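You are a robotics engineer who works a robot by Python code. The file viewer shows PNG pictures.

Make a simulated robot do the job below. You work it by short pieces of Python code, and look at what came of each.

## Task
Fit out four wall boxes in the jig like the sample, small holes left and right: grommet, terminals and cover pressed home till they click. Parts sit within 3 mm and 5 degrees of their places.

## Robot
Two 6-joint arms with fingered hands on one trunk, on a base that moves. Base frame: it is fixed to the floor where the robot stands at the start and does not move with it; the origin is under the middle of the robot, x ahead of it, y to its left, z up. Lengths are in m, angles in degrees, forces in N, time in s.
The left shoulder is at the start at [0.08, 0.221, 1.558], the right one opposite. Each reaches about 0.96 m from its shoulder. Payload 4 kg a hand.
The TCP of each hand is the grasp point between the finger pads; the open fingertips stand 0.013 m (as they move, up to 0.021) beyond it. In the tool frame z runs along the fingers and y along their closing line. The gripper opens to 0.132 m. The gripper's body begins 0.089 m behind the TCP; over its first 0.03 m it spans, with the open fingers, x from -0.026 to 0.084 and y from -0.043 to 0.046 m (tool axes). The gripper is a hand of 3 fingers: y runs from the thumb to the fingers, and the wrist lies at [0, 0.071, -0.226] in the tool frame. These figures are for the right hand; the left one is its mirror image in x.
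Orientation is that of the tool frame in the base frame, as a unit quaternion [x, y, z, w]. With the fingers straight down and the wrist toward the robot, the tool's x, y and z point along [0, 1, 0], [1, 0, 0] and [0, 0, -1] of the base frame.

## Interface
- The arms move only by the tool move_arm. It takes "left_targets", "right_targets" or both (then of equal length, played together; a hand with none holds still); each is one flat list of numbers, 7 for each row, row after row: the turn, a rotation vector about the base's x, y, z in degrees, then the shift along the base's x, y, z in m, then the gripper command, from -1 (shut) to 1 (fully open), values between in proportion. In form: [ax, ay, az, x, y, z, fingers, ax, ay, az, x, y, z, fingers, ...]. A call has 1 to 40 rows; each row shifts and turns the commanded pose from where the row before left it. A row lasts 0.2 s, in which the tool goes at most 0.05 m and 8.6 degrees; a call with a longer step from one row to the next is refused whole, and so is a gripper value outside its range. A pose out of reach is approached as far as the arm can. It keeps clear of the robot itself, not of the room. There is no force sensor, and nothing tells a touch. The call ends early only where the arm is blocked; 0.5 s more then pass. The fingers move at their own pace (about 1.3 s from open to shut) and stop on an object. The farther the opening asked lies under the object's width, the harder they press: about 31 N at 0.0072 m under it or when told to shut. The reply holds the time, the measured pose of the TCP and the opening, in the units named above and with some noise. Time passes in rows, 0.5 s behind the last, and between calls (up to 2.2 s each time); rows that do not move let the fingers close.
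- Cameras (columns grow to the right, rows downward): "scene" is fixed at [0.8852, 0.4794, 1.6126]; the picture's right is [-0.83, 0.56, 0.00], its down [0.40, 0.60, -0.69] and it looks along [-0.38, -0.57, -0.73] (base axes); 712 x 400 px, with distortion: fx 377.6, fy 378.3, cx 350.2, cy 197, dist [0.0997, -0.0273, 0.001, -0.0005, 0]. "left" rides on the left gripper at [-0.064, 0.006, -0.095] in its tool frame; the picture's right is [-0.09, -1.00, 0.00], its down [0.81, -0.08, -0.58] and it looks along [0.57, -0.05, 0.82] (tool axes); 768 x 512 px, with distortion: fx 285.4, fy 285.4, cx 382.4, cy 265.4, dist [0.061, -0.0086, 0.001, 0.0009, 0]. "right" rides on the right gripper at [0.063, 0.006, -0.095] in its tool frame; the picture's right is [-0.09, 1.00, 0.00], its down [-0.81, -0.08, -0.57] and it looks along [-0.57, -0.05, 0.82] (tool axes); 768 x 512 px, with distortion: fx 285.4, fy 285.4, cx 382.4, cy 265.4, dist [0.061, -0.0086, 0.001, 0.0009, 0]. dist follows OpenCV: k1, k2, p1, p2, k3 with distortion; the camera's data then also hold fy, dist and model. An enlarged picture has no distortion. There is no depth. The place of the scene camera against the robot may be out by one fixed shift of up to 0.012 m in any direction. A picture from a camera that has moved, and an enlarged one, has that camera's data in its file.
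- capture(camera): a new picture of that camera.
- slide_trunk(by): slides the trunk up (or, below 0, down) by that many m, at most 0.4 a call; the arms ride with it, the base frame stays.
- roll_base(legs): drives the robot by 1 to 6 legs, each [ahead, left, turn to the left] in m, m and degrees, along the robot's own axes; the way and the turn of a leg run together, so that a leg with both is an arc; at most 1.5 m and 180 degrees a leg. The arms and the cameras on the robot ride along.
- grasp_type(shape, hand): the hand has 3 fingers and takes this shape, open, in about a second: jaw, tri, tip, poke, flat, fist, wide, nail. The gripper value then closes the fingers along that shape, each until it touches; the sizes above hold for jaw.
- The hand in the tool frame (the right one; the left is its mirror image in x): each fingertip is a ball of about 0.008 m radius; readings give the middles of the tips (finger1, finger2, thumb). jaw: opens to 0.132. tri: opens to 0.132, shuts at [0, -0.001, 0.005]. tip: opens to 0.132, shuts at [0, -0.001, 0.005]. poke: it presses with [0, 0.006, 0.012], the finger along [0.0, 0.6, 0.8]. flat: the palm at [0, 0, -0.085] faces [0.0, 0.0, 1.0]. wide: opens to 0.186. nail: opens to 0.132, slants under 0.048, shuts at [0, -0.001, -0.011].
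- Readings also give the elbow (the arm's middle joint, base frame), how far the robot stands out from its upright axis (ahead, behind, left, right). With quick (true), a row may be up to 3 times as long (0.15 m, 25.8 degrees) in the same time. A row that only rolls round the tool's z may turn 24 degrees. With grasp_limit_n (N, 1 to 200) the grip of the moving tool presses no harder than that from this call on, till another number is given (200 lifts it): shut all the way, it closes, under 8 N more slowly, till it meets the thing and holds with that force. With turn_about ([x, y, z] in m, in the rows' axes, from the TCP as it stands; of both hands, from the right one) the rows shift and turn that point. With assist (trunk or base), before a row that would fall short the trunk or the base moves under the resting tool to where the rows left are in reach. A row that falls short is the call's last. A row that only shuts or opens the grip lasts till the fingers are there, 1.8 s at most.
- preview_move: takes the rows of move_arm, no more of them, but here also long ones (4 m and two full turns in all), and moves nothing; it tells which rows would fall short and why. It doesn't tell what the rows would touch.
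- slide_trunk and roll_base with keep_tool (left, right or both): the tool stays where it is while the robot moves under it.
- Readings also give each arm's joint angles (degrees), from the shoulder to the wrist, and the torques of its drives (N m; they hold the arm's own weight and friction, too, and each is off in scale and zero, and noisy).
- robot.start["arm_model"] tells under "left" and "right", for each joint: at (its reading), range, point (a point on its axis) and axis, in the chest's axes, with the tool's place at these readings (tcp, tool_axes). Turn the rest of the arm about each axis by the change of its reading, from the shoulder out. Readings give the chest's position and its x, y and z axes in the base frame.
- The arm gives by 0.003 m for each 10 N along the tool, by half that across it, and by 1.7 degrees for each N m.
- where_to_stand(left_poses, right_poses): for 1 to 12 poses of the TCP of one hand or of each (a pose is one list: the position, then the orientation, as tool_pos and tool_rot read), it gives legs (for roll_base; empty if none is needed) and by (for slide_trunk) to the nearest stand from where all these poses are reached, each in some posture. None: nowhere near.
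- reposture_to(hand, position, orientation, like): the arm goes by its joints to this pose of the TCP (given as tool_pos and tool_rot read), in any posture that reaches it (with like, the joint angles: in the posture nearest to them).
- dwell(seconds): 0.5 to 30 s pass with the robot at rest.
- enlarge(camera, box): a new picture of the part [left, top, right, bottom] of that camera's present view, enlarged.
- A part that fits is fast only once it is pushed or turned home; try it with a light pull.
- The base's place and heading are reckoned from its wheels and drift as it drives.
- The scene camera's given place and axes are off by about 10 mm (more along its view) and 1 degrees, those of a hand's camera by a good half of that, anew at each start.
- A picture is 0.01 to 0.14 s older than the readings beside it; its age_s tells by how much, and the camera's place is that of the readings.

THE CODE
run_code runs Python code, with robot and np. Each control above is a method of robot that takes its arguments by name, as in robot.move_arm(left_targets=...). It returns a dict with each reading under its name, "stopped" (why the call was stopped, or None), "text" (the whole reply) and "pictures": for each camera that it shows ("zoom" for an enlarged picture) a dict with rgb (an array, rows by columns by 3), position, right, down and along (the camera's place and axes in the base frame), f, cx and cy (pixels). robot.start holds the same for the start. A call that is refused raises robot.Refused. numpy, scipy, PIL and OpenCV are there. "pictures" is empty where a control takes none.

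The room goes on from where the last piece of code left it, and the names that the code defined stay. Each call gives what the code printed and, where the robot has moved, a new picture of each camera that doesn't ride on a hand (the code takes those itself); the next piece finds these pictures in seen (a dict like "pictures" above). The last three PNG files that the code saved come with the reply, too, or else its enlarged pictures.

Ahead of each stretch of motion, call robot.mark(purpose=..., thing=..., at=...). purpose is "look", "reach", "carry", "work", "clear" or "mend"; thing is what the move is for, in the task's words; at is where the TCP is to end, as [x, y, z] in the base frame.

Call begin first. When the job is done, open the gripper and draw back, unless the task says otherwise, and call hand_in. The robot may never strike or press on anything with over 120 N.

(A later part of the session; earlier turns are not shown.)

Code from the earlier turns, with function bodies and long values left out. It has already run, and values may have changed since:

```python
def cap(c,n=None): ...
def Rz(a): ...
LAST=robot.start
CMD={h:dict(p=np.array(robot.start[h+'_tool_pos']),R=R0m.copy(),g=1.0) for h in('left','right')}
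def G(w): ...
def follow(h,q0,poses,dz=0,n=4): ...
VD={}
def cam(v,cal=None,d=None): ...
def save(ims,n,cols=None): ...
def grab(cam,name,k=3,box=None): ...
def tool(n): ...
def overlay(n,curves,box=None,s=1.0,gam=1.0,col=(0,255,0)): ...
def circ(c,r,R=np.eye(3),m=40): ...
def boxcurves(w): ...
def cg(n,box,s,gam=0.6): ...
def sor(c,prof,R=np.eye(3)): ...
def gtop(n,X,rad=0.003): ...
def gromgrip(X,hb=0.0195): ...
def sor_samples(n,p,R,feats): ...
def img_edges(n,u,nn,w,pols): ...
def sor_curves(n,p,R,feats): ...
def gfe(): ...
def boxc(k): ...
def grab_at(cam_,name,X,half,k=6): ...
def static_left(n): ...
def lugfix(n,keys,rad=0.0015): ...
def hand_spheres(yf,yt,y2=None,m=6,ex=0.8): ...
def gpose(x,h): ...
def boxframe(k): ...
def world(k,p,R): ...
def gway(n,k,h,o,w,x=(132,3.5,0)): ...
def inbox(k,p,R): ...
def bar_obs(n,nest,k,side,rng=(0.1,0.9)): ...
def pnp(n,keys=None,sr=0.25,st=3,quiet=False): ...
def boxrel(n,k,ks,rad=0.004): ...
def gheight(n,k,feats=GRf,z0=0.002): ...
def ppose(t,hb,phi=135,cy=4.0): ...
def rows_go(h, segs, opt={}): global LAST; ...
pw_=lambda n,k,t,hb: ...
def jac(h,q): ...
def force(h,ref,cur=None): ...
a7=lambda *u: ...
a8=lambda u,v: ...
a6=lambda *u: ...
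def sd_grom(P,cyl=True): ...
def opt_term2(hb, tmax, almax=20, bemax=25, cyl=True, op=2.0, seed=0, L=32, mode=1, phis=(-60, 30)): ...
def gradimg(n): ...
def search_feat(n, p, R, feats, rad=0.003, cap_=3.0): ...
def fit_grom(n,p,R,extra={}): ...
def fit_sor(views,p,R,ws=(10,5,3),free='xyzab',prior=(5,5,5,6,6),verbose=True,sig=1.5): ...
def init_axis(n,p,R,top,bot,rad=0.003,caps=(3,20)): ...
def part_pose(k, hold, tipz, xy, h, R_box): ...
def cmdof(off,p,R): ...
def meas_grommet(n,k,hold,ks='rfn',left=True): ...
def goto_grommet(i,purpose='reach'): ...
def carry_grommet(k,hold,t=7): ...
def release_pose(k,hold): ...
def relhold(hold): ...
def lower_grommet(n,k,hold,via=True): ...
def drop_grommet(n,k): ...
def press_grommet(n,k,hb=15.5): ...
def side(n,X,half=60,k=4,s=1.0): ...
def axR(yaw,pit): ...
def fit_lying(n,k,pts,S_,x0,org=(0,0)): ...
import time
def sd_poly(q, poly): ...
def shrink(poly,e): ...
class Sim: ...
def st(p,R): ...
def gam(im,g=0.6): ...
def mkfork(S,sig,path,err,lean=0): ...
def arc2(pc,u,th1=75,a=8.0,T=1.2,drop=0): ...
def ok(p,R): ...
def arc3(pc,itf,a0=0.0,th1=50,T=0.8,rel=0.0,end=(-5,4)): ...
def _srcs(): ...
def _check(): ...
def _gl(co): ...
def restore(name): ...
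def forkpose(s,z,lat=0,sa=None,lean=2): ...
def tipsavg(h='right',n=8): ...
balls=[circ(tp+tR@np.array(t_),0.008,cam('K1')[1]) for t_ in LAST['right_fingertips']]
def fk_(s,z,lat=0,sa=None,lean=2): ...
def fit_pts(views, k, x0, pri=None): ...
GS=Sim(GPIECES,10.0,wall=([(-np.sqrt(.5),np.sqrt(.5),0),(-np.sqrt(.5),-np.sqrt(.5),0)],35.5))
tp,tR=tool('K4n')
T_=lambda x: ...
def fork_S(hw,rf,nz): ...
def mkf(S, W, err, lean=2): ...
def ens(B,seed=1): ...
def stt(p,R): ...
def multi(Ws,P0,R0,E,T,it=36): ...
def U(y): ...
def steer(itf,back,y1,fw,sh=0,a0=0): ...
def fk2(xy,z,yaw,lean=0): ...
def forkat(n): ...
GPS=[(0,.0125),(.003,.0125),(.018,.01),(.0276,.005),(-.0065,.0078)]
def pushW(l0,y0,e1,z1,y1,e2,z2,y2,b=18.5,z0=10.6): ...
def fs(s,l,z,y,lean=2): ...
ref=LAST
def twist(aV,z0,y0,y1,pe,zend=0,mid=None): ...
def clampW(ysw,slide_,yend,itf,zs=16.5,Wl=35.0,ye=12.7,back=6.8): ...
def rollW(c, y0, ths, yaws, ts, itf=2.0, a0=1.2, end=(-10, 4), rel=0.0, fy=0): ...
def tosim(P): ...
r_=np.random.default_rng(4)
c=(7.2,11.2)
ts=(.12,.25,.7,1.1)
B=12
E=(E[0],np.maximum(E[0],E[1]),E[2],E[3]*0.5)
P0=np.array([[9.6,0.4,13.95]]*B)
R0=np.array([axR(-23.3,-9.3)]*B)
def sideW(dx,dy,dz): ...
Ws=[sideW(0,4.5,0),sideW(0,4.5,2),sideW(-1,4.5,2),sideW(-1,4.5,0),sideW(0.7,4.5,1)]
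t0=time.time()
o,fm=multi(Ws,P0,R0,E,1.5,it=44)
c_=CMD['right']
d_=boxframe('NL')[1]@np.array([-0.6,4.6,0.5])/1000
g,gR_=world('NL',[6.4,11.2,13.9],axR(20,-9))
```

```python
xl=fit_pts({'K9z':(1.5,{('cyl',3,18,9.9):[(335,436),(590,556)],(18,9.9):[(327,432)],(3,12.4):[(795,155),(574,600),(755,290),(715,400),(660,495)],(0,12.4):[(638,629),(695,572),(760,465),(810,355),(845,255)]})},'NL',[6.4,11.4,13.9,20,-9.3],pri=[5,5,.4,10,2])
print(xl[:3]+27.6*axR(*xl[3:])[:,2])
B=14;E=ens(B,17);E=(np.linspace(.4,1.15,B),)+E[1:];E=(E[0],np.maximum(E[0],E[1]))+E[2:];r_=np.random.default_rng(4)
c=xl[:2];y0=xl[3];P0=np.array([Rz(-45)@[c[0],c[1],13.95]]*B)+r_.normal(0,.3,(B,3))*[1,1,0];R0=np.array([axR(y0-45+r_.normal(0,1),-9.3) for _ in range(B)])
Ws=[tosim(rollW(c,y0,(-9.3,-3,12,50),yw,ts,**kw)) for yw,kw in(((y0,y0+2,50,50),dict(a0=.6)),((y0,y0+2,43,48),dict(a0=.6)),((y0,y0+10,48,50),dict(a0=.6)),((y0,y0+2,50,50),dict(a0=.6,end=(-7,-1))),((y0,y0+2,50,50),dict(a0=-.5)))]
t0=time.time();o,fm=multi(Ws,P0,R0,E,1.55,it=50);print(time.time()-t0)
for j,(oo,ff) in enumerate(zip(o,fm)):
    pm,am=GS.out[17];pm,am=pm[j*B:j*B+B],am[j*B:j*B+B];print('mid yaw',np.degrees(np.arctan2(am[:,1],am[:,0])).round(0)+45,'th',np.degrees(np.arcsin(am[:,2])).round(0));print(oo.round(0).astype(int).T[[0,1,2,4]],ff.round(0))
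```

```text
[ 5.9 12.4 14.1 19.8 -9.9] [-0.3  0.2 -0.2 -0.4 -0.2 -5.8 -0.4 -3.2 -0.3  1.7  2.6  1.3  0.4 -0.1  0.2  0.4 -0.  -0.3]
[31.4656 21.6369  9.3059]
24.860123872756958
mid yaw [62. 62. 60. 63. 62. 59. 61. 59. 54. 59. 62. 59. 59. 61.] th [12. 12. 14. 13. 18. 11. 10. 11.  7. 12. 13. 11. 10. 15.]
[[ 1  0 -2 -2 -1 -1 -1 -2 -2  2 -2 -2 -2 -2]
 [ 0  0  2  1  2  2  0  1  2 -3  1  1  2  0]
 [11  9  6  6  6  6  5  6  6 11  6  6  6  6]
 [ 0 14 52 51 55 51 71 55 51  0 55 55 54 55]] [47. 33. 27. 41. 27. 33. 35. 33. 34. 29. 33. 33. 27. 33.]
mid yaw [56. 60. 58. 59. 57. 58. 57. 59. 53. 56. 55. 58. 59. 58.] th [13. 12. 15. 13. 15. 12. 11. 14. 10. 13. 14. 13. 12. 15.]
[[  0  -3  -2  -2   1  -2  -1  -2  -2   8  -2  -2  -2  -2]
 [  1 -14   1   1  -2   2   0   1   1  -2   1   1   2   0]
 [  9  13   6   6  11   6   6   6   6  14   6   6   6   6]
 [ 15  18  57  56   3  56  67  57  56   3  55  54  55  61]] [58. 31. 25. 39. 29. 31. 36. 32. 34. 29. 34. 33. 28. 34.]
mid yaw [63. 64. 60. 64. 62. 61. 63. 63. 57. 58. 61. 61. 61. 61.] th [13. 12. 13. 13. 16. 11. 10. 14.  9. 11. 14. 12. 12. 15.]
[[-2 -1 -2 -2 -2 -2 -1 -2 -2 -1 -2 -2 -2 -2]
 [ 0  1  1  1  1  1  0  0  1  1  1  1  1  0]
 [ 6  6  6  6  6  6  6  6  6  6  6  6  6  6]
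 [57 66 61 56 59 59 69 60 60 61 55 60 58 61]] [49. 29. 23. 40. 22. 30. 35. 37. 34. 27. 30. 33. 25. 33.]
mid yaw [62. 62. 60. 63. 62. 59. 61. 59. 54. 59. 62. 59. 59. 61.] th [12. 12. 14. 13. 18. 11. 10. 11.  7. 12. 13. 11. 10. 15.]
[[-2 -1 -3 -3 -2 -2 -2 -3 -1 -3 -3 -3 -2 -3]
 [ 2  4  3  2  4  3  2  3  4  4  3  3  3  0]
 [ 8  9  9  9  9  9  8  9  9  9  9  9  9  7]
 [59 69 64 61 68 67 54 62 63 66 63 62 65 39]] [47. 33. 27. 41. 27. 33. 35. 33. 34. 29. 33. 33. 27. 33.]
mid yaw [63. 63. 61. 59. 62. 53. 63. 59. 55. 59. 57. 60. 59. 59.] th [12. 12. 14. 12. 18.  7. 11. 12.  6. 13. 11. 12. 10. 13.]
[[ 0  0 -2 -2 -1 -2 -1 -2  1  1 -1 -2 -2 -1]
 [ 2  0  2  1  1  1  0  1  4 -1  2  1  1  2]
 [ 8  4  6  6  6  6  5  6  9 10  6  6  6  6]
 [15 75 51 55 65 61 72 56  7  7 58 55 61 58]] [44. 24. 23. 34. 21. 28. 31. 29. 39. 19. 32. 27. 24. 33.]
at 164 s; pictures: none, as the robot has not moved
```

```python
def rollP(x,c=None,y0=None):
    # x: a0,itf,fy0,yaw(-3),yaw(12),dir12,dir30,dir50,dz30,dz50,ds50,end_s,end_z
    c=C0 if c is None else c;y0=Y0 if y0 is None else y0
    ths=(-9.3,-3,12,30,50);fy=(y0+x[2],x[3],min(x[4],50.5),50.5,50.5);dr=(y0,x[3],x[5],x[6],x[7]);dz=(0,0,0,x[8],x[9]);ds=(0,0,0,x[10]/2,x[10]);tt=(.12,.25,.65,.87,1.1)
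    pt=np.array(c,float)+0.95*U(y0);pu=pt-3*U(38);P=[]
    def fp(t,it_):
        I=lambda a:np.interp(t,tt,a);th=np.radians(I(ths));R2=np.array([[np.cos(th),-np.sin(th)],[np.sin(th),np.cos(th)]]);y=I(dr)
        v=R2@[0 if th<0 else 3,22.6];xy=(pt if th<0 else pu+(pt-pu-3*U(y))*max(0,1-th/0.2))+(v[0]+x[0]-0.5+I(ds))*U(y)
        return (*xy,1.2+v[1]+6.5-it_+I(dz),I(fy))
    P.append((0,*fp(0,-1.5)))
    for t in(.12,.25,.38,.52,.65,.76,.87,.99,1.1): P.append((t,*fp(t,x[1])))
    l=P[-1];d=-x[11]*U(x[7]);P.append((1.4,l[1]+d[0],l[2]+d[1],l[3]+x[12],l[4]));P.append((1.55,*P[-1][1:3],P[-1][3]+4,l[4]));return np.array(P)
C0=xl[:2].copy();Y0=xl[3]
def _ev(a):
    X,seed,B=a;E=ens(B,seed);E=(np.linspace(.4,1.15,B),)+E[1:];E=(E[0],np.maximum(E[0],E[1]))+E[2:];r_=np.random.default_rng(seed)
    P0=np.array([Rz(-45)@[C0[0],C0[1],13.95]]*B)+r_.normal(0,.3,(B,3))*[1,1,0];R0=np.array([axR(Y0-45+r_.normal(0,1),-9.3) for _ in range(B)])
    return multi([tosim(rollP(x)) for x in X],P0,R0,E,1.56,it=40)[0]
def score(o): return np.clip((o[...,4]-50)/25,0,1.25)*(np.hypot(o[...,0],o[...,1])<3)*np.clip((7.5-o[...,2])/3,0,1)
import threading
x_m=np.array([.6,2,-4,24,50,58,64,66,0,0,0,10,4.]);x_s=np.array([.7,.4,5,5,4,5,4,4,.7,1,1.5,2,2.]);HIST=[]
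def cem(gens,n=20,B=7):
    global x_m,x_s
    for _ in range(gens):
        r_=np.random.default_rng(len(HIST));X=x_m+x_s*r_.normal(size=(n,len(x_m)));X[0]=x_m;o=_ev((X,100+len(HIST),B));s=score(o).mean(1);i=np.argsort(-s)[:5];HIST.append((X,s))
        x_m=0.3*x_m+0.7*X[i].mean(0);x_s=0.7*x_s+0.3*np.maximum(X[i].std(0),0.3*x_s);print(s[0].round(2),s[i].round(2),x_m.round(1))
t0=time.time();cem(2);print(time.time()-t0)
```

```text
0.75 [0.99 0.94 0.93 0.9  0.87] [ 0.4  2.2 -1.9 24.9 49.5 58.6 64.  66.4 -0.2 -0.2 -0.8 10.8  4. ]
0.92 [1.03 1.   0.99 0.98 0.97] [ 0.4  2.2 -0.4 22.3 49.3 58.5 62.9 66.  -0.3 -0.3 -1.  10.4  4.3]
99.49707889556885
at 164 s; pictures: none, as the robot has not moved
```

```python
cem(2);o=_ev((x_m[None],999,24))[0];print(o.round(0).astype(int).T[[0,1,2,4]]);print(rollP(x_m).round(1))
```

```text
0.99 [1.24 1.19 1.13 1.09 1.05] [ 0.4  2.1  2.1 20.7 48.7 57.9 65.2 63.4 -0.1 -1.  -0.9 11.2  3.5]
1.11 [1.19 1.17 1.16 1.16 1.15] [ 0.4  2.1  3.5 20.  47.7 59.4 65.5 64.4 -0.1 -1.  -0.7 11.2  2.7]
[[ 0  0  0  0  0  0  0  0  0 -1  0  0  0  0  0  0  0 -1  0  0  0  0  0  0]
 [ 0  0  0  0  0  0  0  0  0  1  0  0  0  0  0  0  0  0  0  0  0  0  0  0]
 [ 1  1  1  1  1  1  4  1  4  6  1  4  4  4  1  1  1  5  4  4  4  4  1  4]
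 [90 90 90 90 90 90 75 90 75 69 90 76 76 76 90 90 90 71 76 77 76 76 90 75]]
[[  0.   10.1  13.9  31.5  23.3]
 [  0.1  10.1  13.9  27.9  23.3]
 [  0.2   7.8  13.1  28.2  20. ]
 [  0.4   6.1  12.2  28.3  29. ]
 [  0.5   4.6  10.8  28.4  38.7]
 [  0.6   3.5   9.3  28.3  47.7]
 [  0.8   1.8   5.9  27.7  49.1]
 [  0.9   0.6   2.5  26.6  50.5]
 [  1.   -1.1  -0.9  24.2  50.5]
 [  1.1  -2.6  -3.8  21.4  50.5]
 [  1.4  -7.4 -13.8  24.1  50.5]
 [  1.6  -7.4 -13.8  28.1  50.5]]
at 164 s; pictures: none, as the robot has not moved
```

```python
OFK=(np.array([-0.0006,0.0018,0.0012]),np.eye(3));RP=rollP(x_m)
for ln in(-3,2,6): print(ln,follow('right',LAST['right_joint angles'],[fk2(w_[1:3],w_[3],w_[4],ln) for w_ in RP[[0,5,7,9,10]]])[3])
rows_go('right',[(*fk2((-3.2,0.3),17.5,49,2),None,2),(*fk2((-3,1),31,43,2),None,2),(*fk2((2,7),35,34,2),None,1),(*fk2(RP[0,1:3],33.5,25,2),None,2)]);ref=LAST
cap('right');grab('right','K10',3,[230,90,630,400]);boxrel('K10','NL','rfn');print(forkat('K10'))
g,gR_=world('NL',xl[:3],axR(*xl[3:]));tp,tR=tool('K10')
balls=[circ(tp+tR@np.array([x_,24.5,16.2])/1000,0.008,cam('K10')[1]) for x_ in(12,)]
save(overlay('K10',sor(g,GPS,gR_)+boxcurves(boxframe('NL'))+balls,s=1.3,gam=.45),'a.png')
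```

```text
-3 [[-48, -4, 0, 92, -31, -56, -131], [-45, -6, 0, 94, -11, -45, -164], [-44, -8, 0, 94, -8, -44, -169], [-44, -9, 0, 94, -8, -44, -169], [-44, -10, 0, 97, -7, -44, -169]]
2 [[-46, -1, 0, 90, -25, -59, -136], [-44, -3, 0, 91, -8, -51, -166], [-44, -5, 0, 92, -6, -50, -170], [-44, -5, 0, 92, -6, -49, -170], [-43, -7, 0, 94, -6, -50, -171]]
6 [[-44, 1, 0, 88, -21, -61, -139], [-44, -1, 0, 89, -7, -55, -167], [-43, -2, 0, 90, -5, -54, -171], [-43, -3, 0, 90, -5, -53, -171], [-43, -5, 0, 92, -5, -54, -172]]
Traceback (most recent call last):
  File "code158", line 3, in <module>
    rows_go('right',[(*fk2((-3.2,0.3),17.5,49,2),None,2),(*fk2((-3,1),31,43,2),None,2),(*fk2((2,7),35,34,2),None,1),(*fk2(RP[0,1:3],33.5,25,2),None,2)]);ref=LAST
    ~~~~~~~^^^^^^^^^^^^^^^^^^^^^^^^^^^^^^^^^^^^^^^^^^^^^^^^^^^^^^^^^^^^^^^^^^^^^^^^^^^^^^^^^^^^^^^^^^^^^^^^^^^^^^^^^^^^^^^^^^^^^^^^^^^^^^^^^^^^^^^^^^^^^
  File "code81", line 10, in rows_go
    LAST=robot.move_arm(**{h+'_targets':[float(x) for x in rows]},**opt);CMD[h]=c;LOG.append({k:v for k,v in LAST.items() if k!='pictures'})
Refused: row 5 steps farther than a row can; nothing moved
at 164 s; pictures: scene
```

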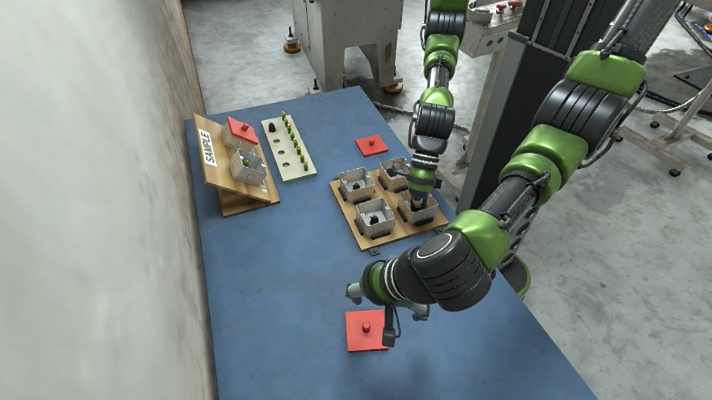

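```python
rows_go('right',[(*fk2((-3.2,0.3),17.5,49,2),None,2),(*fk2((-3,1),31,42,2),None,2),(*fk2((2,7),35,35,2),None,1),(*fk2(RP[0,1:3],33.5,25,2),None,2)]);ref=LAST
cap('right');grab('right','K10',3,[230,90,630,400]);boxrel('K10','NL','rfn');print(forkat('K10'))
g,gR_=world('NL',xl[:3],axR(*xl[3:]));tp,tR=tool('K10')
balls=[circ(tp+tR@np.array([x_,24.5,16.2])/1000,0.008,cam('K10')[1]) for x_ in(12,)]
save(overlay('K10',sor(g,GPS,gR_)+boxcurves(boxframe('NL'))+balls,s=1.3,gam=.45),'a.png')
grab('scene','K10s',6,[395,185,445,225]);save(overlay('K10s',sor(g,GPS,gR_)+boxcurves(boxframe('NL')),box=np.array([110,40,380,287]),s=3,gam=.5),'b.png')
```

```text
right t 166.3 pos [0.3996 0.0576 0.9107] err mm [-0.9  2.8  1.9] rot err [-0.15  0.1   0.01] open 0.0001 q [-46.2, -1.6, 0.0, 90.9, -24.7, -59.2, -137.5] chest z 1.5581
   tips [[0.0123, 0.0264, 0.0164], [-0.0115, 0.0231, 0.0157], [-0.0007, 0.0241, 0.001]] tq [-0.06, 9.74, -0.44, 7.76, -0.36, 0.17, 0.05]
K10 pose corr (base) mm [-1.8 -1.4 -0.1] deg [-0.04  0.06 -0.16] cost 1.1
offset [-1.5  0.9  1.4]
(array([ 9.5, 12.9, 33.7]), np.float64(24.9))
at 166 s; pictures: scene, a.png, b.png
```

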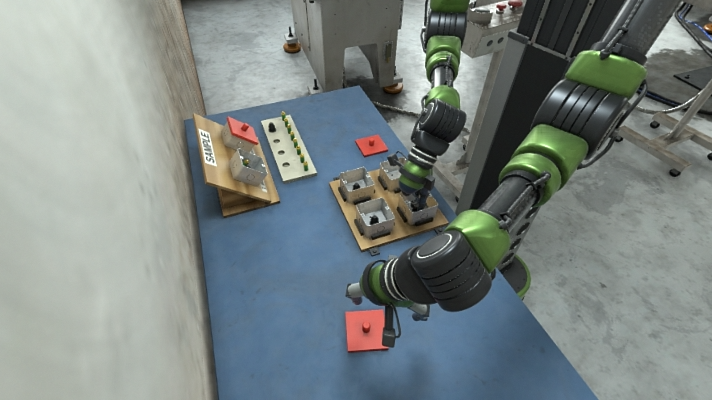

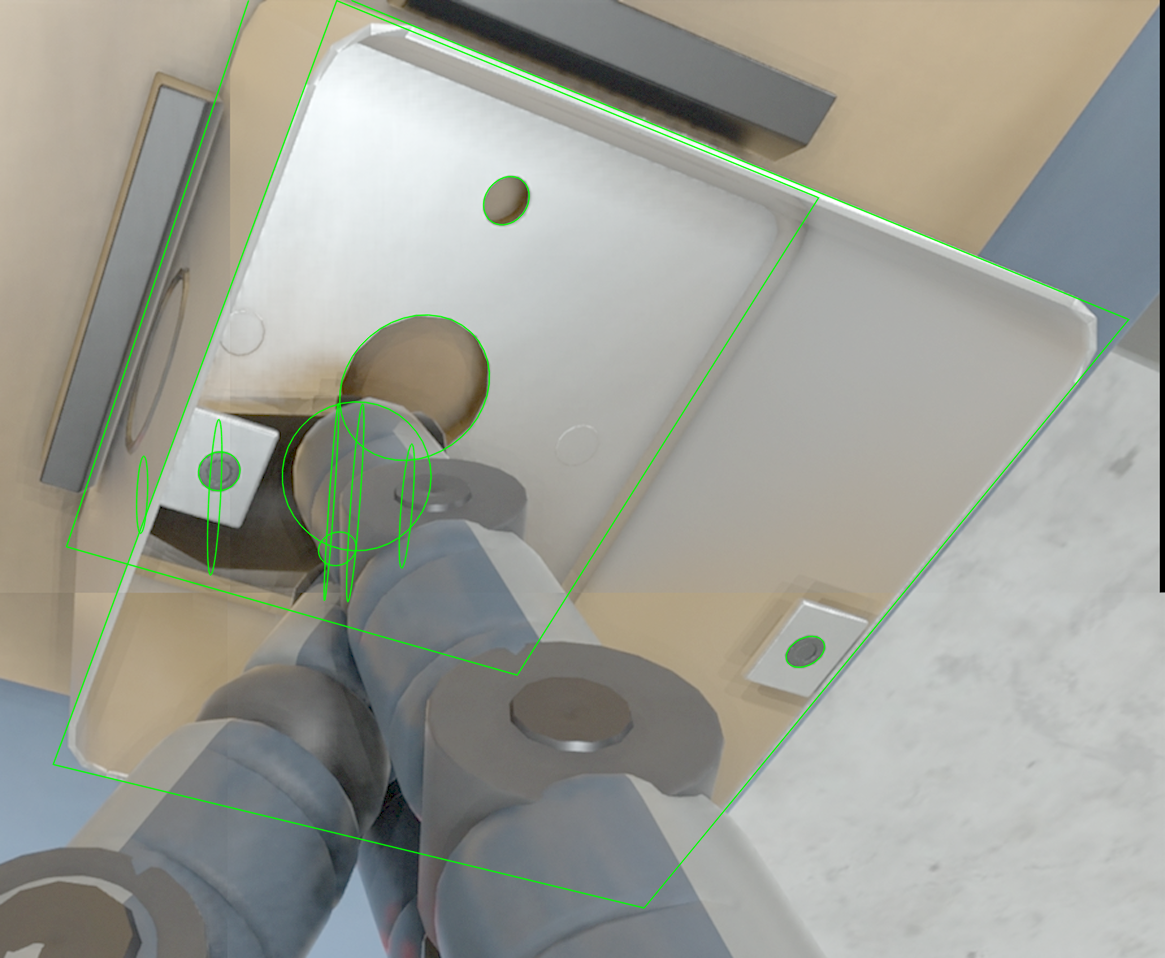

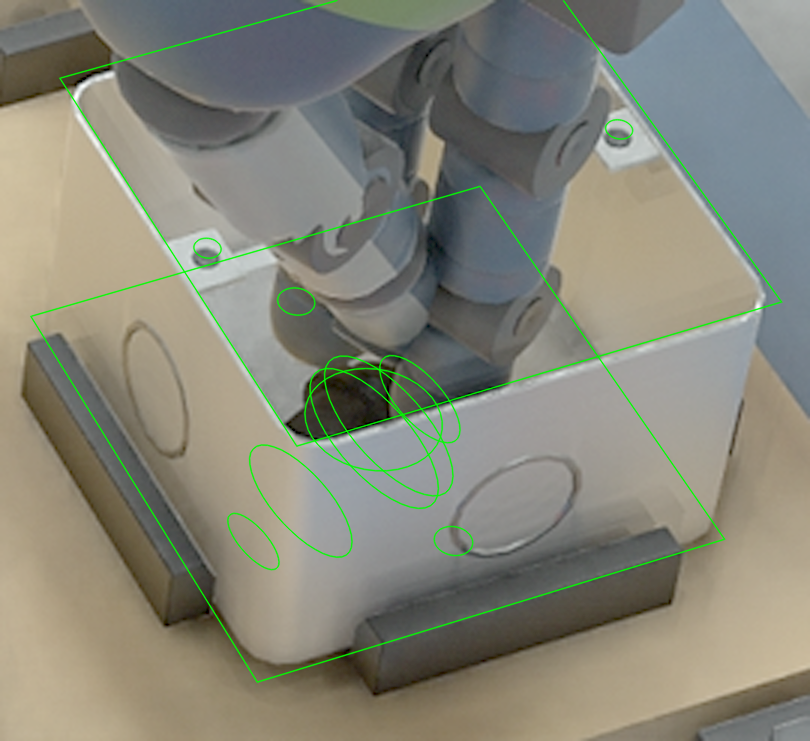

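```python
def _ev2(Ws,seed,B):
    E=ens(B,seed);E=(np.linspace(.4,1.15,B),)+E[1:];E=(E[0],np.maximum(E[0],E[1]))+E[2:];r_=np.random.default_rng(seed)
    P0=np.array([Rz(-45)@[C0[0],C0[1],13.95]]*B)+r_.normal(0,.3,(B,3))*[1,1,0];R0=np.array([axR(Y0-45+r_.normal(0,1),-9.3) for _ in range(B)])
    return multi([tosim(w_) for w_ in Ws],P0,R0,E,1.56,it=40)[0]
Wa=RP.copy();Wa[:,4]-=6.5;Wb=Wa.copy();Wb[:3,4]+=[4,4,4];Wb[3,4]+=2;Wc=Wa.copy();Wc[:3,4]-=[5,5,2]
for oo in _ev2([Wa,Wb,Wc],31,24): print(score(oo).mean().round(2),oo[:,4].round(0).astype(int))
```

```text
1.05 [90 90 90 90 90 90 90 90 90 90 75 90 90 69 90 75 -9 75 71 -9 90 78 90 90]
1.15 [90 90 90 90 90 90 90 90 90 90 74 77 90 69 90 74 90 74 76 76 90 90 90 90]
0.93 [90 90 90 90 90 90 90 73 75 77 70 78 90 70 69 70 61 73 70 -9 77 77 77 90]
at 166 s; pictures: none, as the robot has not moved
```

```python
Wx=Wb.copy();Wx[:,4]+=6.5
def ex_(w_):
    global OFK
    a=np.clip((w_[4]-25)/25,0,1);OFK=((np.array([-1.3,1.1,1.3])*(1-a)+np.array([-.8,1.6,1.3])*a)/1000,np.eye(3));return fk2(w_[1:3],w_[3],w_[4],1)
rows_go('right',[(*ex_(Wx[i]),None,k_) for i,k_ in((0,1),(1,2),(2,2),(3,2),(4,2),(5,2))])
print(force('right',ref))
cap('right');grab('right','K11',3,[230,90,630,400]);boxrel('K11','NL','rf');print(forkat('K11'),Wx[5])
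g,gR_=world('NL',[3.0,8.2,13.4],axR(59,12))
save(overlay('K11',sor(g,GPS,gR_)+boxcurves(boxframe('NL')),s=1.3,gam=.45),'a.png')
grab('scene','K11s',6,[395,185,445,225]);save(overlay('K11s',sor(g,GPS,gR_)+boxcurves(boxframe('NL')),box=np.array([110,40,380,287]),s=3,gam=.5),'b.png')
```

```text
right t 169.0 pos [0.3901 0.0655 0.9074] err mm [0.9 4.4 3.5] rot err [-0.23  0.37 -0.08] open 0.0001 q [-44.6, -3.6, 0.0, 92.3, -9.2, -50.9, -165.3] chest z 1.5581
   tips [[0.0123, 0.0264, 0.0164], [-0.0115, 0.0231, 0.0157], [-0.0007, 0.0241, 0.001]] tq [0.52, 6.25, -0.48, 6.3, 0.09, 0.39, 0.1]
(array([-0.9, -2.7,  7.4]), array([ 1.16, -2.04,  0.84,  0.06,  0.1 , -0.11]))
K11 pose corr (base) mm [-2.  -1.2 -0.8] deg [ 0.04  0.1  -0.06] cost 0.9
offset [-0.4  2.2  1.9]
(array([ 3.6, 10. , 29.1]), np.float64(47.5)) [ 0.65    3.4584  9.27   28.3109 47.6645]
at 169 s; pictures: scene, a.png, b.png
```

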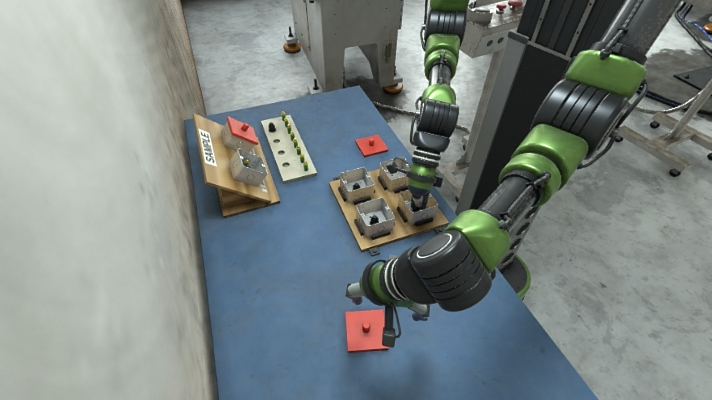

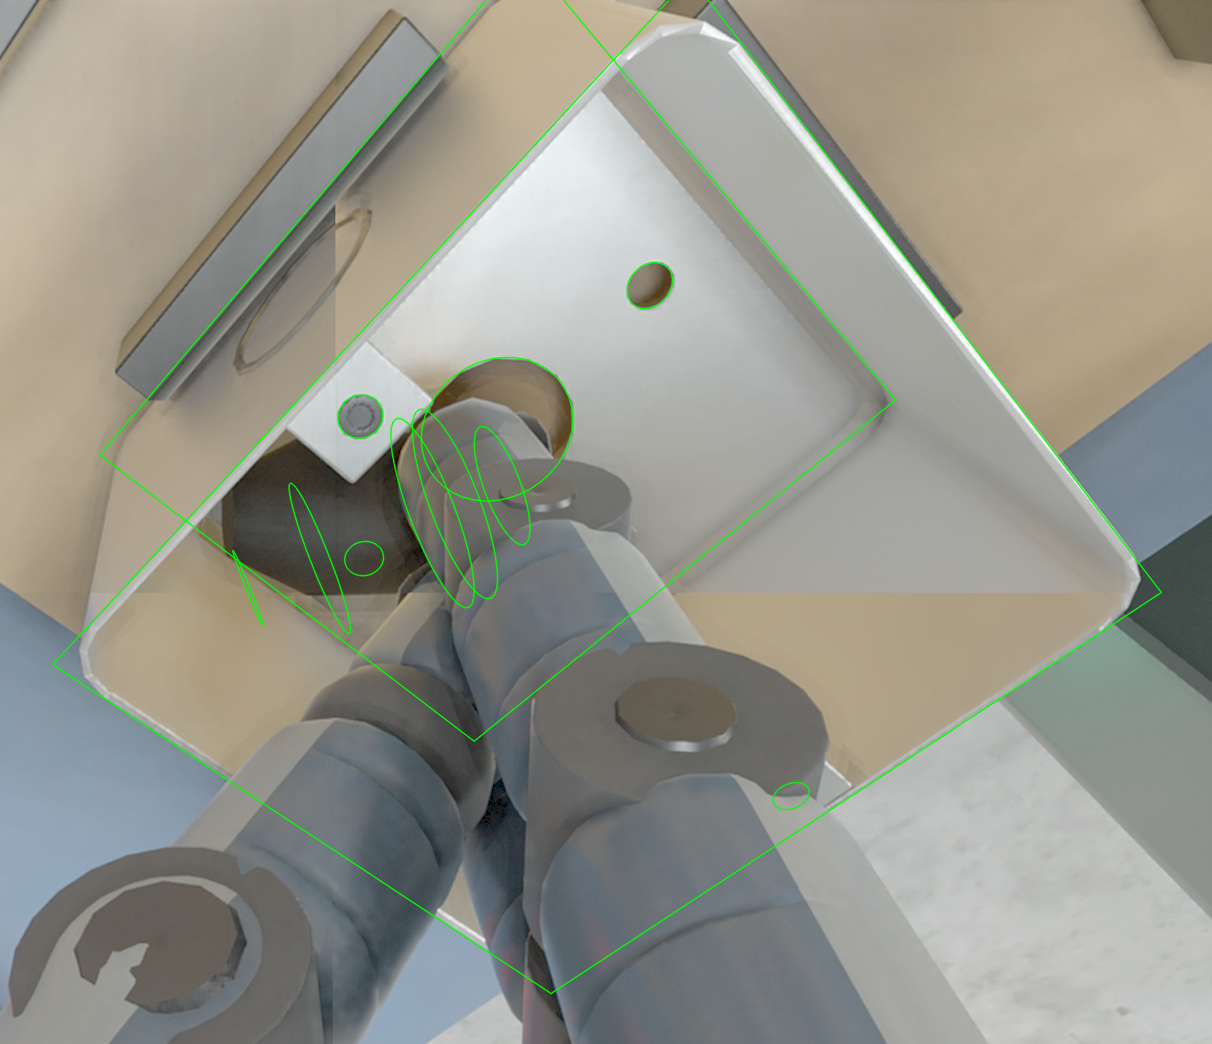

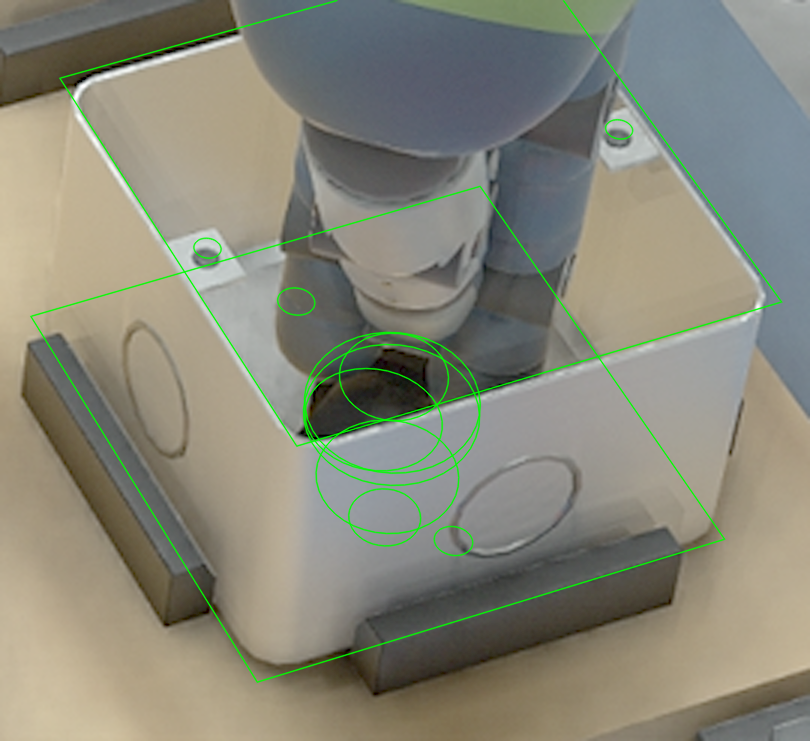

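```python
grab('right','K11z',6,[360,190,455,275]);VD['K11z']=VD['K11']
save(cg('K11z',[0,0,9999,9999],1.5,0.4),'a.png');save(cg('K11s',[130,90,320,220],6,0.4),'b.png')
```

```text
at 169 s; pictures: a.png, b.png
```

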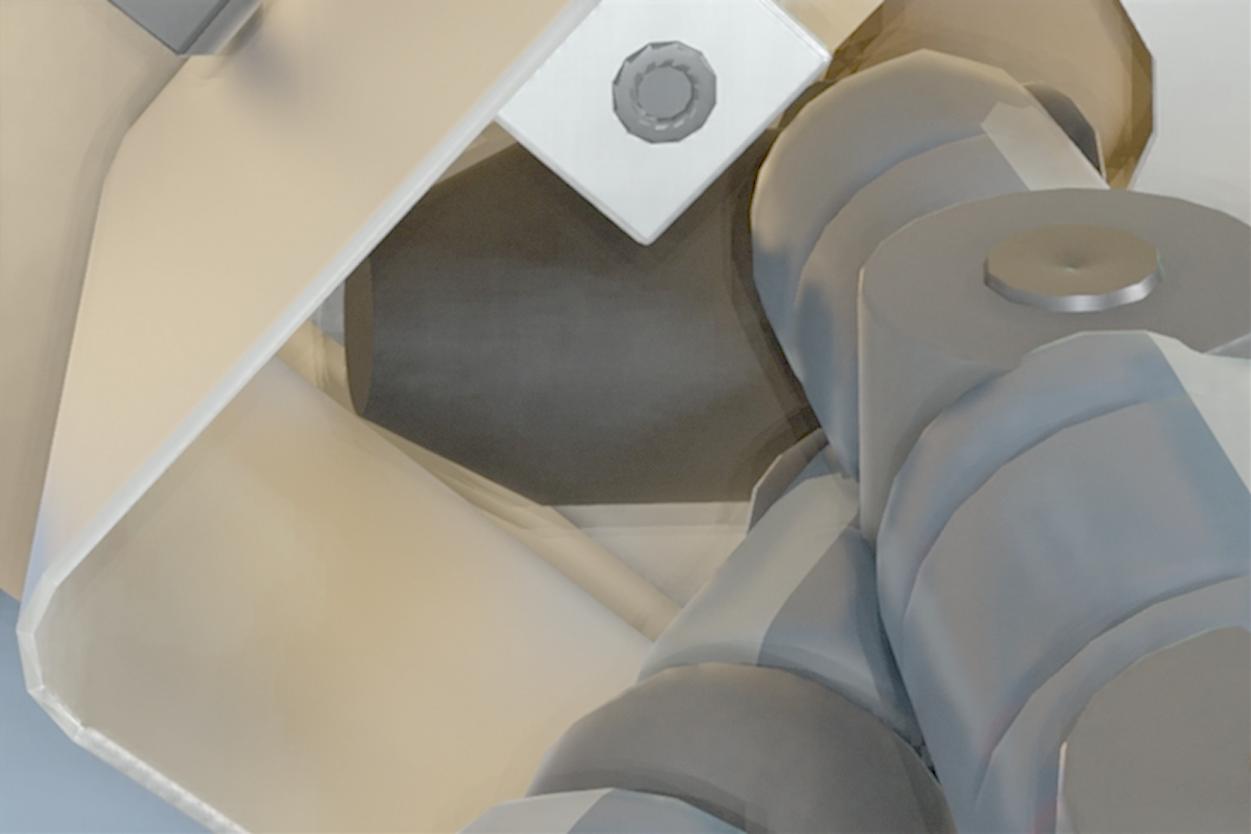

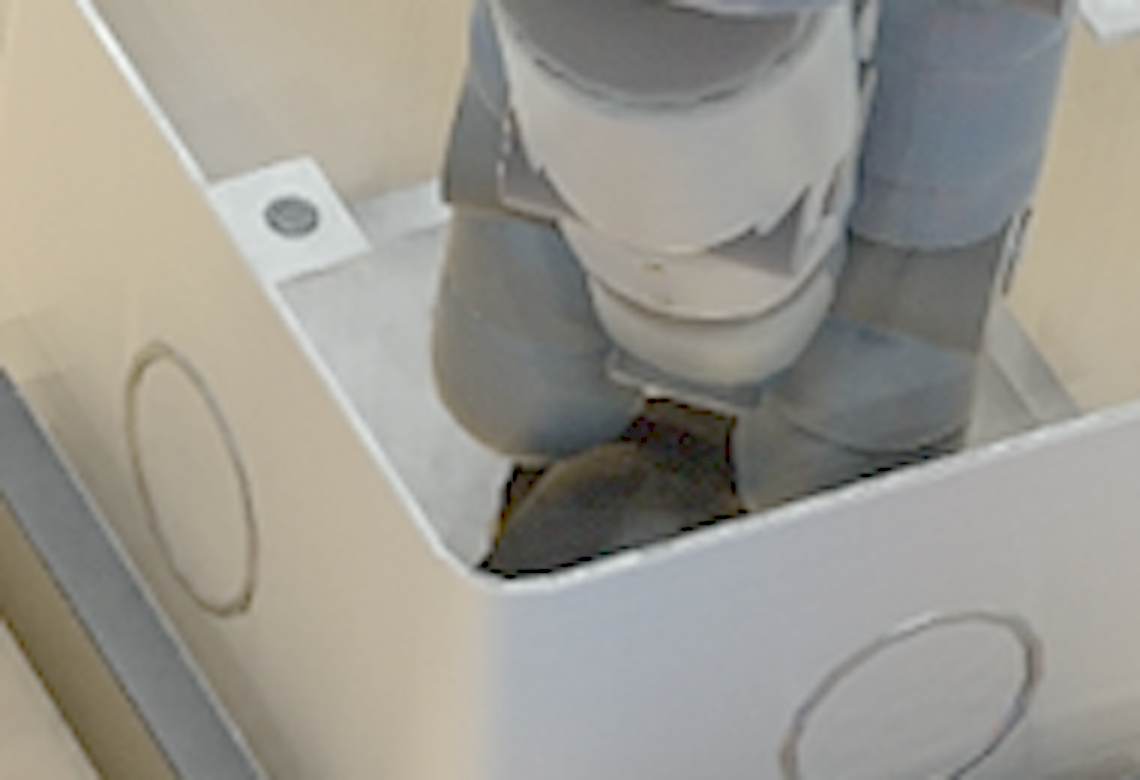

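```python
xl=fit_pts({'K11z':(1.5,{('cyl',3,18,9.9):[(550,505),(748,501)],(18,9.9):[(543,504)],(27.6,5):[(346,300),(347,370),(360,415),(369,390),(372,320),(368,262)],(3,12.4):[(824,82),(790,105)]})},'NL',[4,9.5,13.5,40,10],pri=[5,5,.3,10,6])
R_=axR(*xl[3:]);print('pivot',xl[:3]-12.5*R_[:,1],'fork rel',R_.T@(forkat('K11')[0]-xl[:3]))
g,gR_=world('NL',xl[:3],R_)
save([overlay('K11z',sor(g,GPS,gR_)+boxcurves(boxframe('NL')),box=np.array([0,0,9999,9999]),s=1.1,gam=.4),overlay('K11s',sor(g,GPS,gR_)+boxcurves(boxframe('NL')),box=np.array([110,40,380,287]),s=3,gam=.5)],'a.png')
```

```text
[ 2.8  9.6 13.5 37.6  6.9] [-0.1 -0.8 -0.1  0.   0.8  0.1  0.7  0.2 -0.6 -0.1 -0.8 -0.2  0.  -0.  -0.2 -0.5]
pivot [ 3.9361 10.4665  1.0854] fork rel [-0.1647 15.3796  2.8011]
at 169 s; pictures: a.png
```

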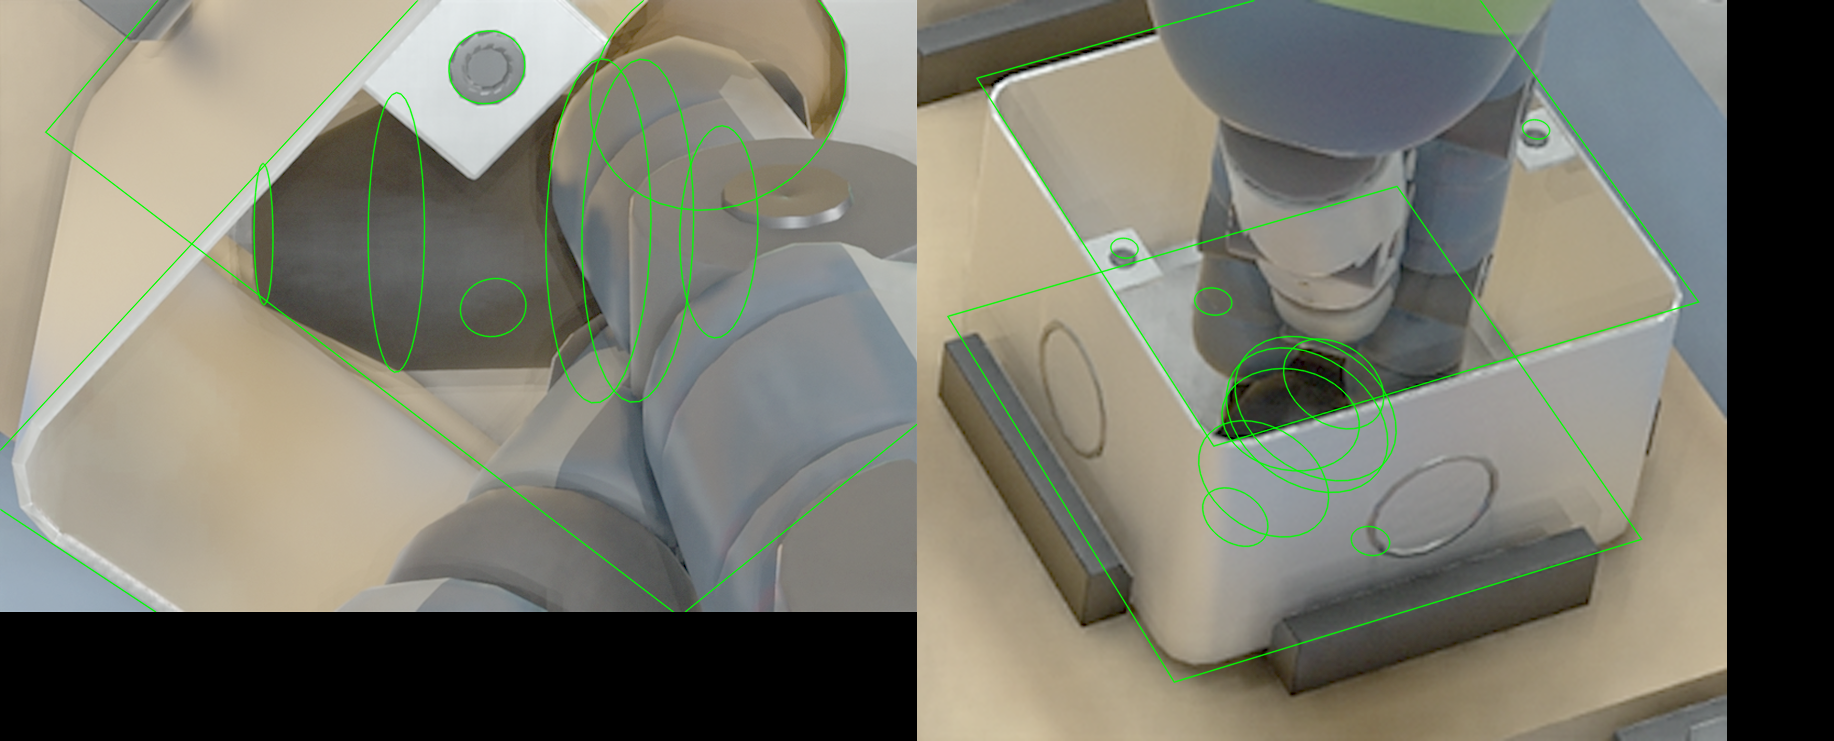

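```python
OFK=(np.array([-.0006,.0019,.0013]),np.eye(3));f0=np.array([3.6,10.0])
rows_go('right',[(*fk2(f0+2.6*U(39),28.5,49.5,1),None,2),(*fk2(f0+5.3*U(40),28.6,50.5,1),None,2),(*fk2(f0+5.6*U(40),34,50.5,1),None,2),(*fk2((-2,12),35,37,1),None,2),(*fk2((-10.6,12.5),32,24,1),None,2)]);ref=LAST
cap('right');grab('right','K12',3,[230,90,630,400]);boxrel('K12','NL','rf');print(forkat('K12'))
g,gR_=world('NL',[5.5,11.7,13.9],axR(41,-9.3))
grab('right','K12z',6,[330,190,430,290]);VD['K12z']=VD['K12']
save(cg('K12z',[0,0,9999,9999],1.5,0.4),'a.png');save(overlay('K12',sor(g,GPS,gR_)+boxcurves(boxframe('NL')),s=1.0,gam=.45),'b.png')
```

```text
right t 171.5 pos [0.3804 0.0626 0.9088] err mm [0.5 4.7 1.2] rot err [-0.16  0.04 -0.04] open 0.0001 q [-49.5, -3.3, 0.0, 92.3, -27.8, -60.0, -132.6] chest z 1.5581
   tips [[0.0123, 0.0264, 0.0164], [-0.0115, 0.0231, 0.0157], [-0.0007, 0.0241, 0.001]] tq [0.79, 8.67, -0.02, 8.02, -0.25, 0.11, 0.03]
K12 pose corr (base) mm [-1.4 -1.4 -0.4] deg [ 0.05  0.11 -0.08] cost 0.9
offset [0.3 2.4 0.7]
(array([-9.8, 13.1, 31.4]), np.float64(24.0))
at 172 s; pictures: scene, a.png, b.png
```

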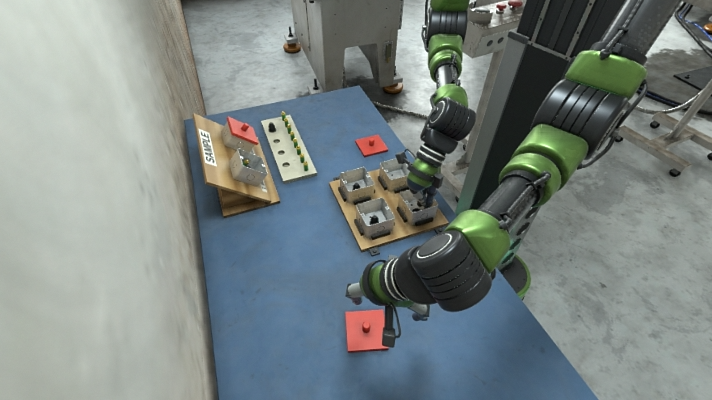

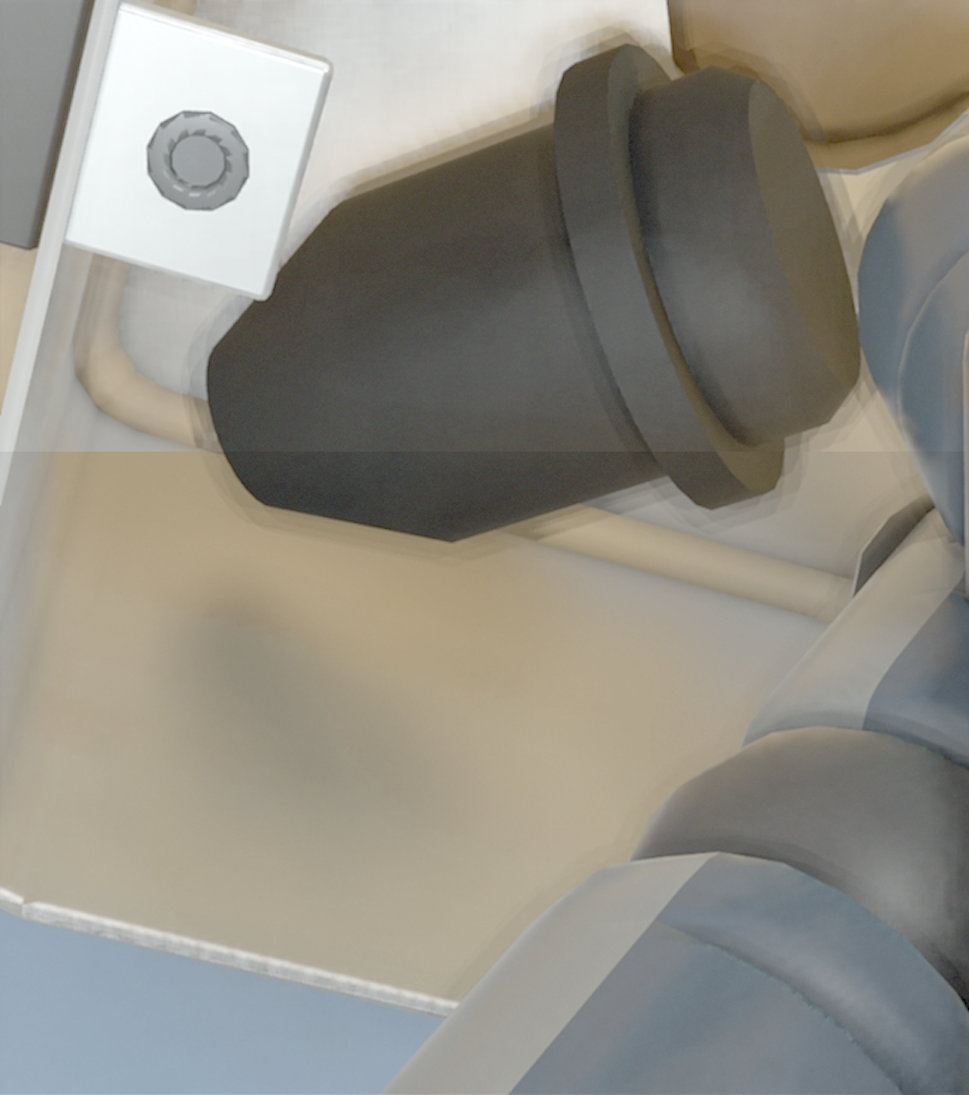

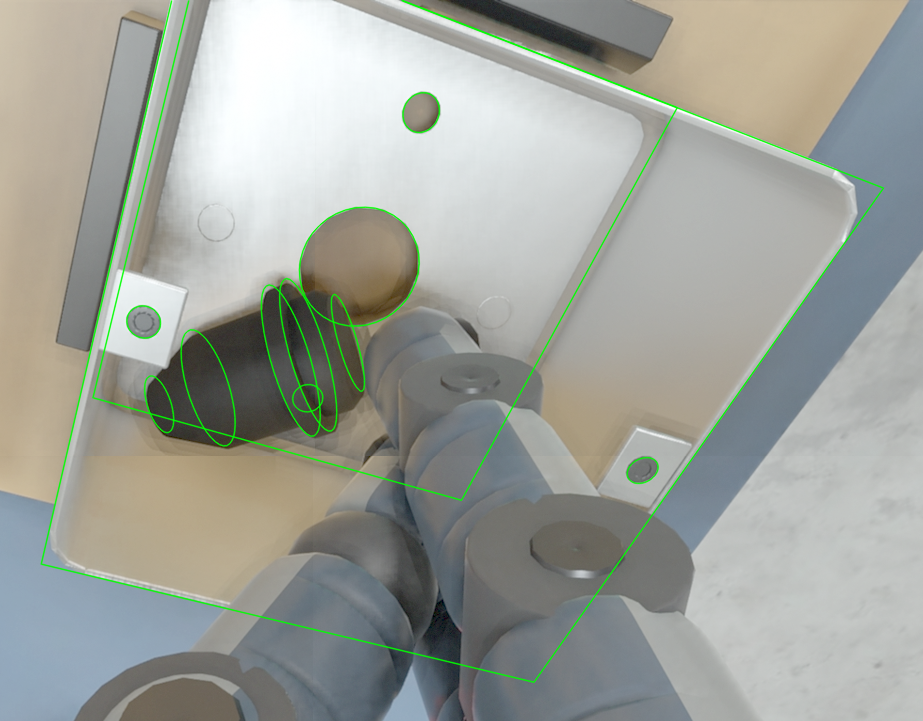

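```python
xl=fit_pts({'K12z':(1.5,{('cyl',3,18,9.9):[(345,200),(550,124),(460,540),(660,477)],(18,9.9):[(340,201),(453,542)],(27.6,5):[(208,380),(215,430),(266,504)],(3,12.4):[(560,80),(556,160),(575,270),(630,415),(705,507)],(0,12.4):[(630,44),(630,170),(680,385),(775,490)],(-6.5,7.8):[(752,90),(755,180),(800,330),(858,345),(825,210)]})},'NL',[5.5,11.7,13.9,41,-9.3],pri=[5,5,1,10,6])
B=12;E=ens(B,9);E=(np.linspace(.4,1.15,B),)+E[1:];E=(E[0],np.maximum(E[0],E[1]),E[2],E[3]*0.7)
P0=np.array([Rz(-45)@[xl[0],xl[1],13.95]]*B);R0=np.array([axR(xl[3]-45,-9.3)]*B)
def sideW(e,y1,z0=15.7,z1=15.7,s0=(-10.2,12.6)): return tosim([(0,*s0,z0,17.5),(.8,*e,z1,y1-6.5),(.9,*e,z1,y1-6.5),(1.05,e[0]-2.5,e[1]-.5,z1+2,y1-6.5),(1.2,e[0]-2.5,e[1]-.5,z1+2,y1-6.5)])
Ws=[sideW((-1.8,9.4),24),sideW((-1.8,8.6),27),sideW((-1.2,7.5),32),sideW((-1.8,9.4),24,14.3,14.8)]
o,fm=multi(Ws,P0,R0,E,1.2,it=44)
for oo,ff in zip(o,fm): print((oo[:,:2]@Rz(45)[:2,:2].T).T.round(1),(oo[:,3]+45).round(0),ff.round(0))
```

```text
[ 5.  12.8 12.7 41.6 -8.5] [ -0.4  -0.7   1.2   0.9  -1.1  -1.1   1.2  -0.6   0.5   1.8   1.5  -0.8  -0.1   1.   -2.6  11.2   0.4  -5.   -6.1  -7.7 -10.3   0.2   2.2  -0.1
   0.2  -1.2   0.1   0.1]
[[ 8.8 10.  10.8  8.3  9.3 12.7  9.6 11.9  8.9 11.5 11.1 10.8]
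 [12.6 10.9  9.4 12.1 11.5  8.4 10.2  8.6 11.   8.6  8.6  8.3]] [41. 42. 41. 39. 41. 47. 39. 49. 38. 44. 51. 41.] [10.  6.  3. 14. 11.  8. 26. 13. 33. 29. 22. 21.]
[[ 9.1  9.   9.3  7.9  9.1 12.9 10.4 12.   8.8  9.8 10.9 12.5]
 [12.6 11.7 10.9 12.  11.3  8.2  8.9  8.4 10.8 10.5  8.8  6.5]] [44. 43. 41. 42. 44. 50. 43. 53. 42. 44. 52. 46.] [ 8.  8.  6. 14. 10.  9. 25. 14. 30. 26. 18. 28.]
[[10.6  9.6  9.7  8.3 13.3 10.9  9.2 12.8  8.6 13.1 11.8 10.8]
 [10.9 11.3 10.7 11.7  8.   8.1 10.7  8.3 11.1  7.9  8.5  8.7]] [49. 49. 46. 47. 54. 52. 46. 56. 46. 57. 55. 48.] [11.  7.  7. 14. 10. 17. 20.  8. 32. 16. 10. 25.]
[[11.1  9.   8.7  8.2 12.4 12.1 10.4 10.1  8.6 12.4 12.3 10.1]
 [11.2 11.5 12.8 11.8  8.1  9.1  9.  10.1 10.8  7.6  7.3  9.1]] [49. 46. 43. 44. 49. 51. 41. 48. 43. 48. 46. 41.] [11. 20. 13. 25. 29. 21. 32. 24. 38. 38. 25. 31.]
at 172 s; pictures: none, as the robot has not moved
```

```python
OFK=(np.array([-.0002,.0021,.0011]),np.eye(3))
rows_go('right',[(*fk2((-10.4,12.7),15.7,24,2),None,3),(*fk2((-7.5,11.6),15.7,24,2),None,1),(*fk2((-1.7,9.3),16,25,2),None,6)])
print(force('right',ref))
cap('right');grab('right','K13',3,[230,90,630,400]);boxrel('K13','NL','rf');print(forkat('K13'))
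g,gR_=world('NL',[10.4,10.2,13.9],axR(43,-9.3))
grab('right','K13z',6,[350,195,450,295]);VD['K13z']=VD['K13']
save(cg('K13z',[0,0,9999,9999],1.5,0.4),'a.png');save(overlay('K13',sor(g,GPS,gR_)+boxcurves(boxframe('NL')),s=1.0,gam=.45),'b.png')
```

```text
right t 173.8 pos [0.3869 0.0562 0.8919] err mm [-0.6  3.3  0.5] rot err [-0.16  0.26  0.1 ] open 0.0001 q [-47.5, -2.5, 0.0, 88.8, -25.9, -57.2, -134.8] chest z 1.5581
   tips [[0.0123, 0.0264, 0.0164], [-0.0115, 0.0231, 0.0157], [-0.0007, 0.0241, 0.001]] tq [0.73, 8.98, 0.1, 7.56, -0.19, 0.3, -0.05]
(array([-0.9, -0.7,  1.7]), array([-0.09,  0.26, -0.12,  0.04,  0.02, -0.13]))
K13 pose corr (base) mm [-1.3 -0.4 -0. ] deg [ 0.04  0.1  -0.06] cost 0.5
offset [-1.2  2.4  0.1]
(array([-2.9,  9.3, 15.2]), np.float64(25.0))
at 174 s; pictures: scene, a.png, b.png
```

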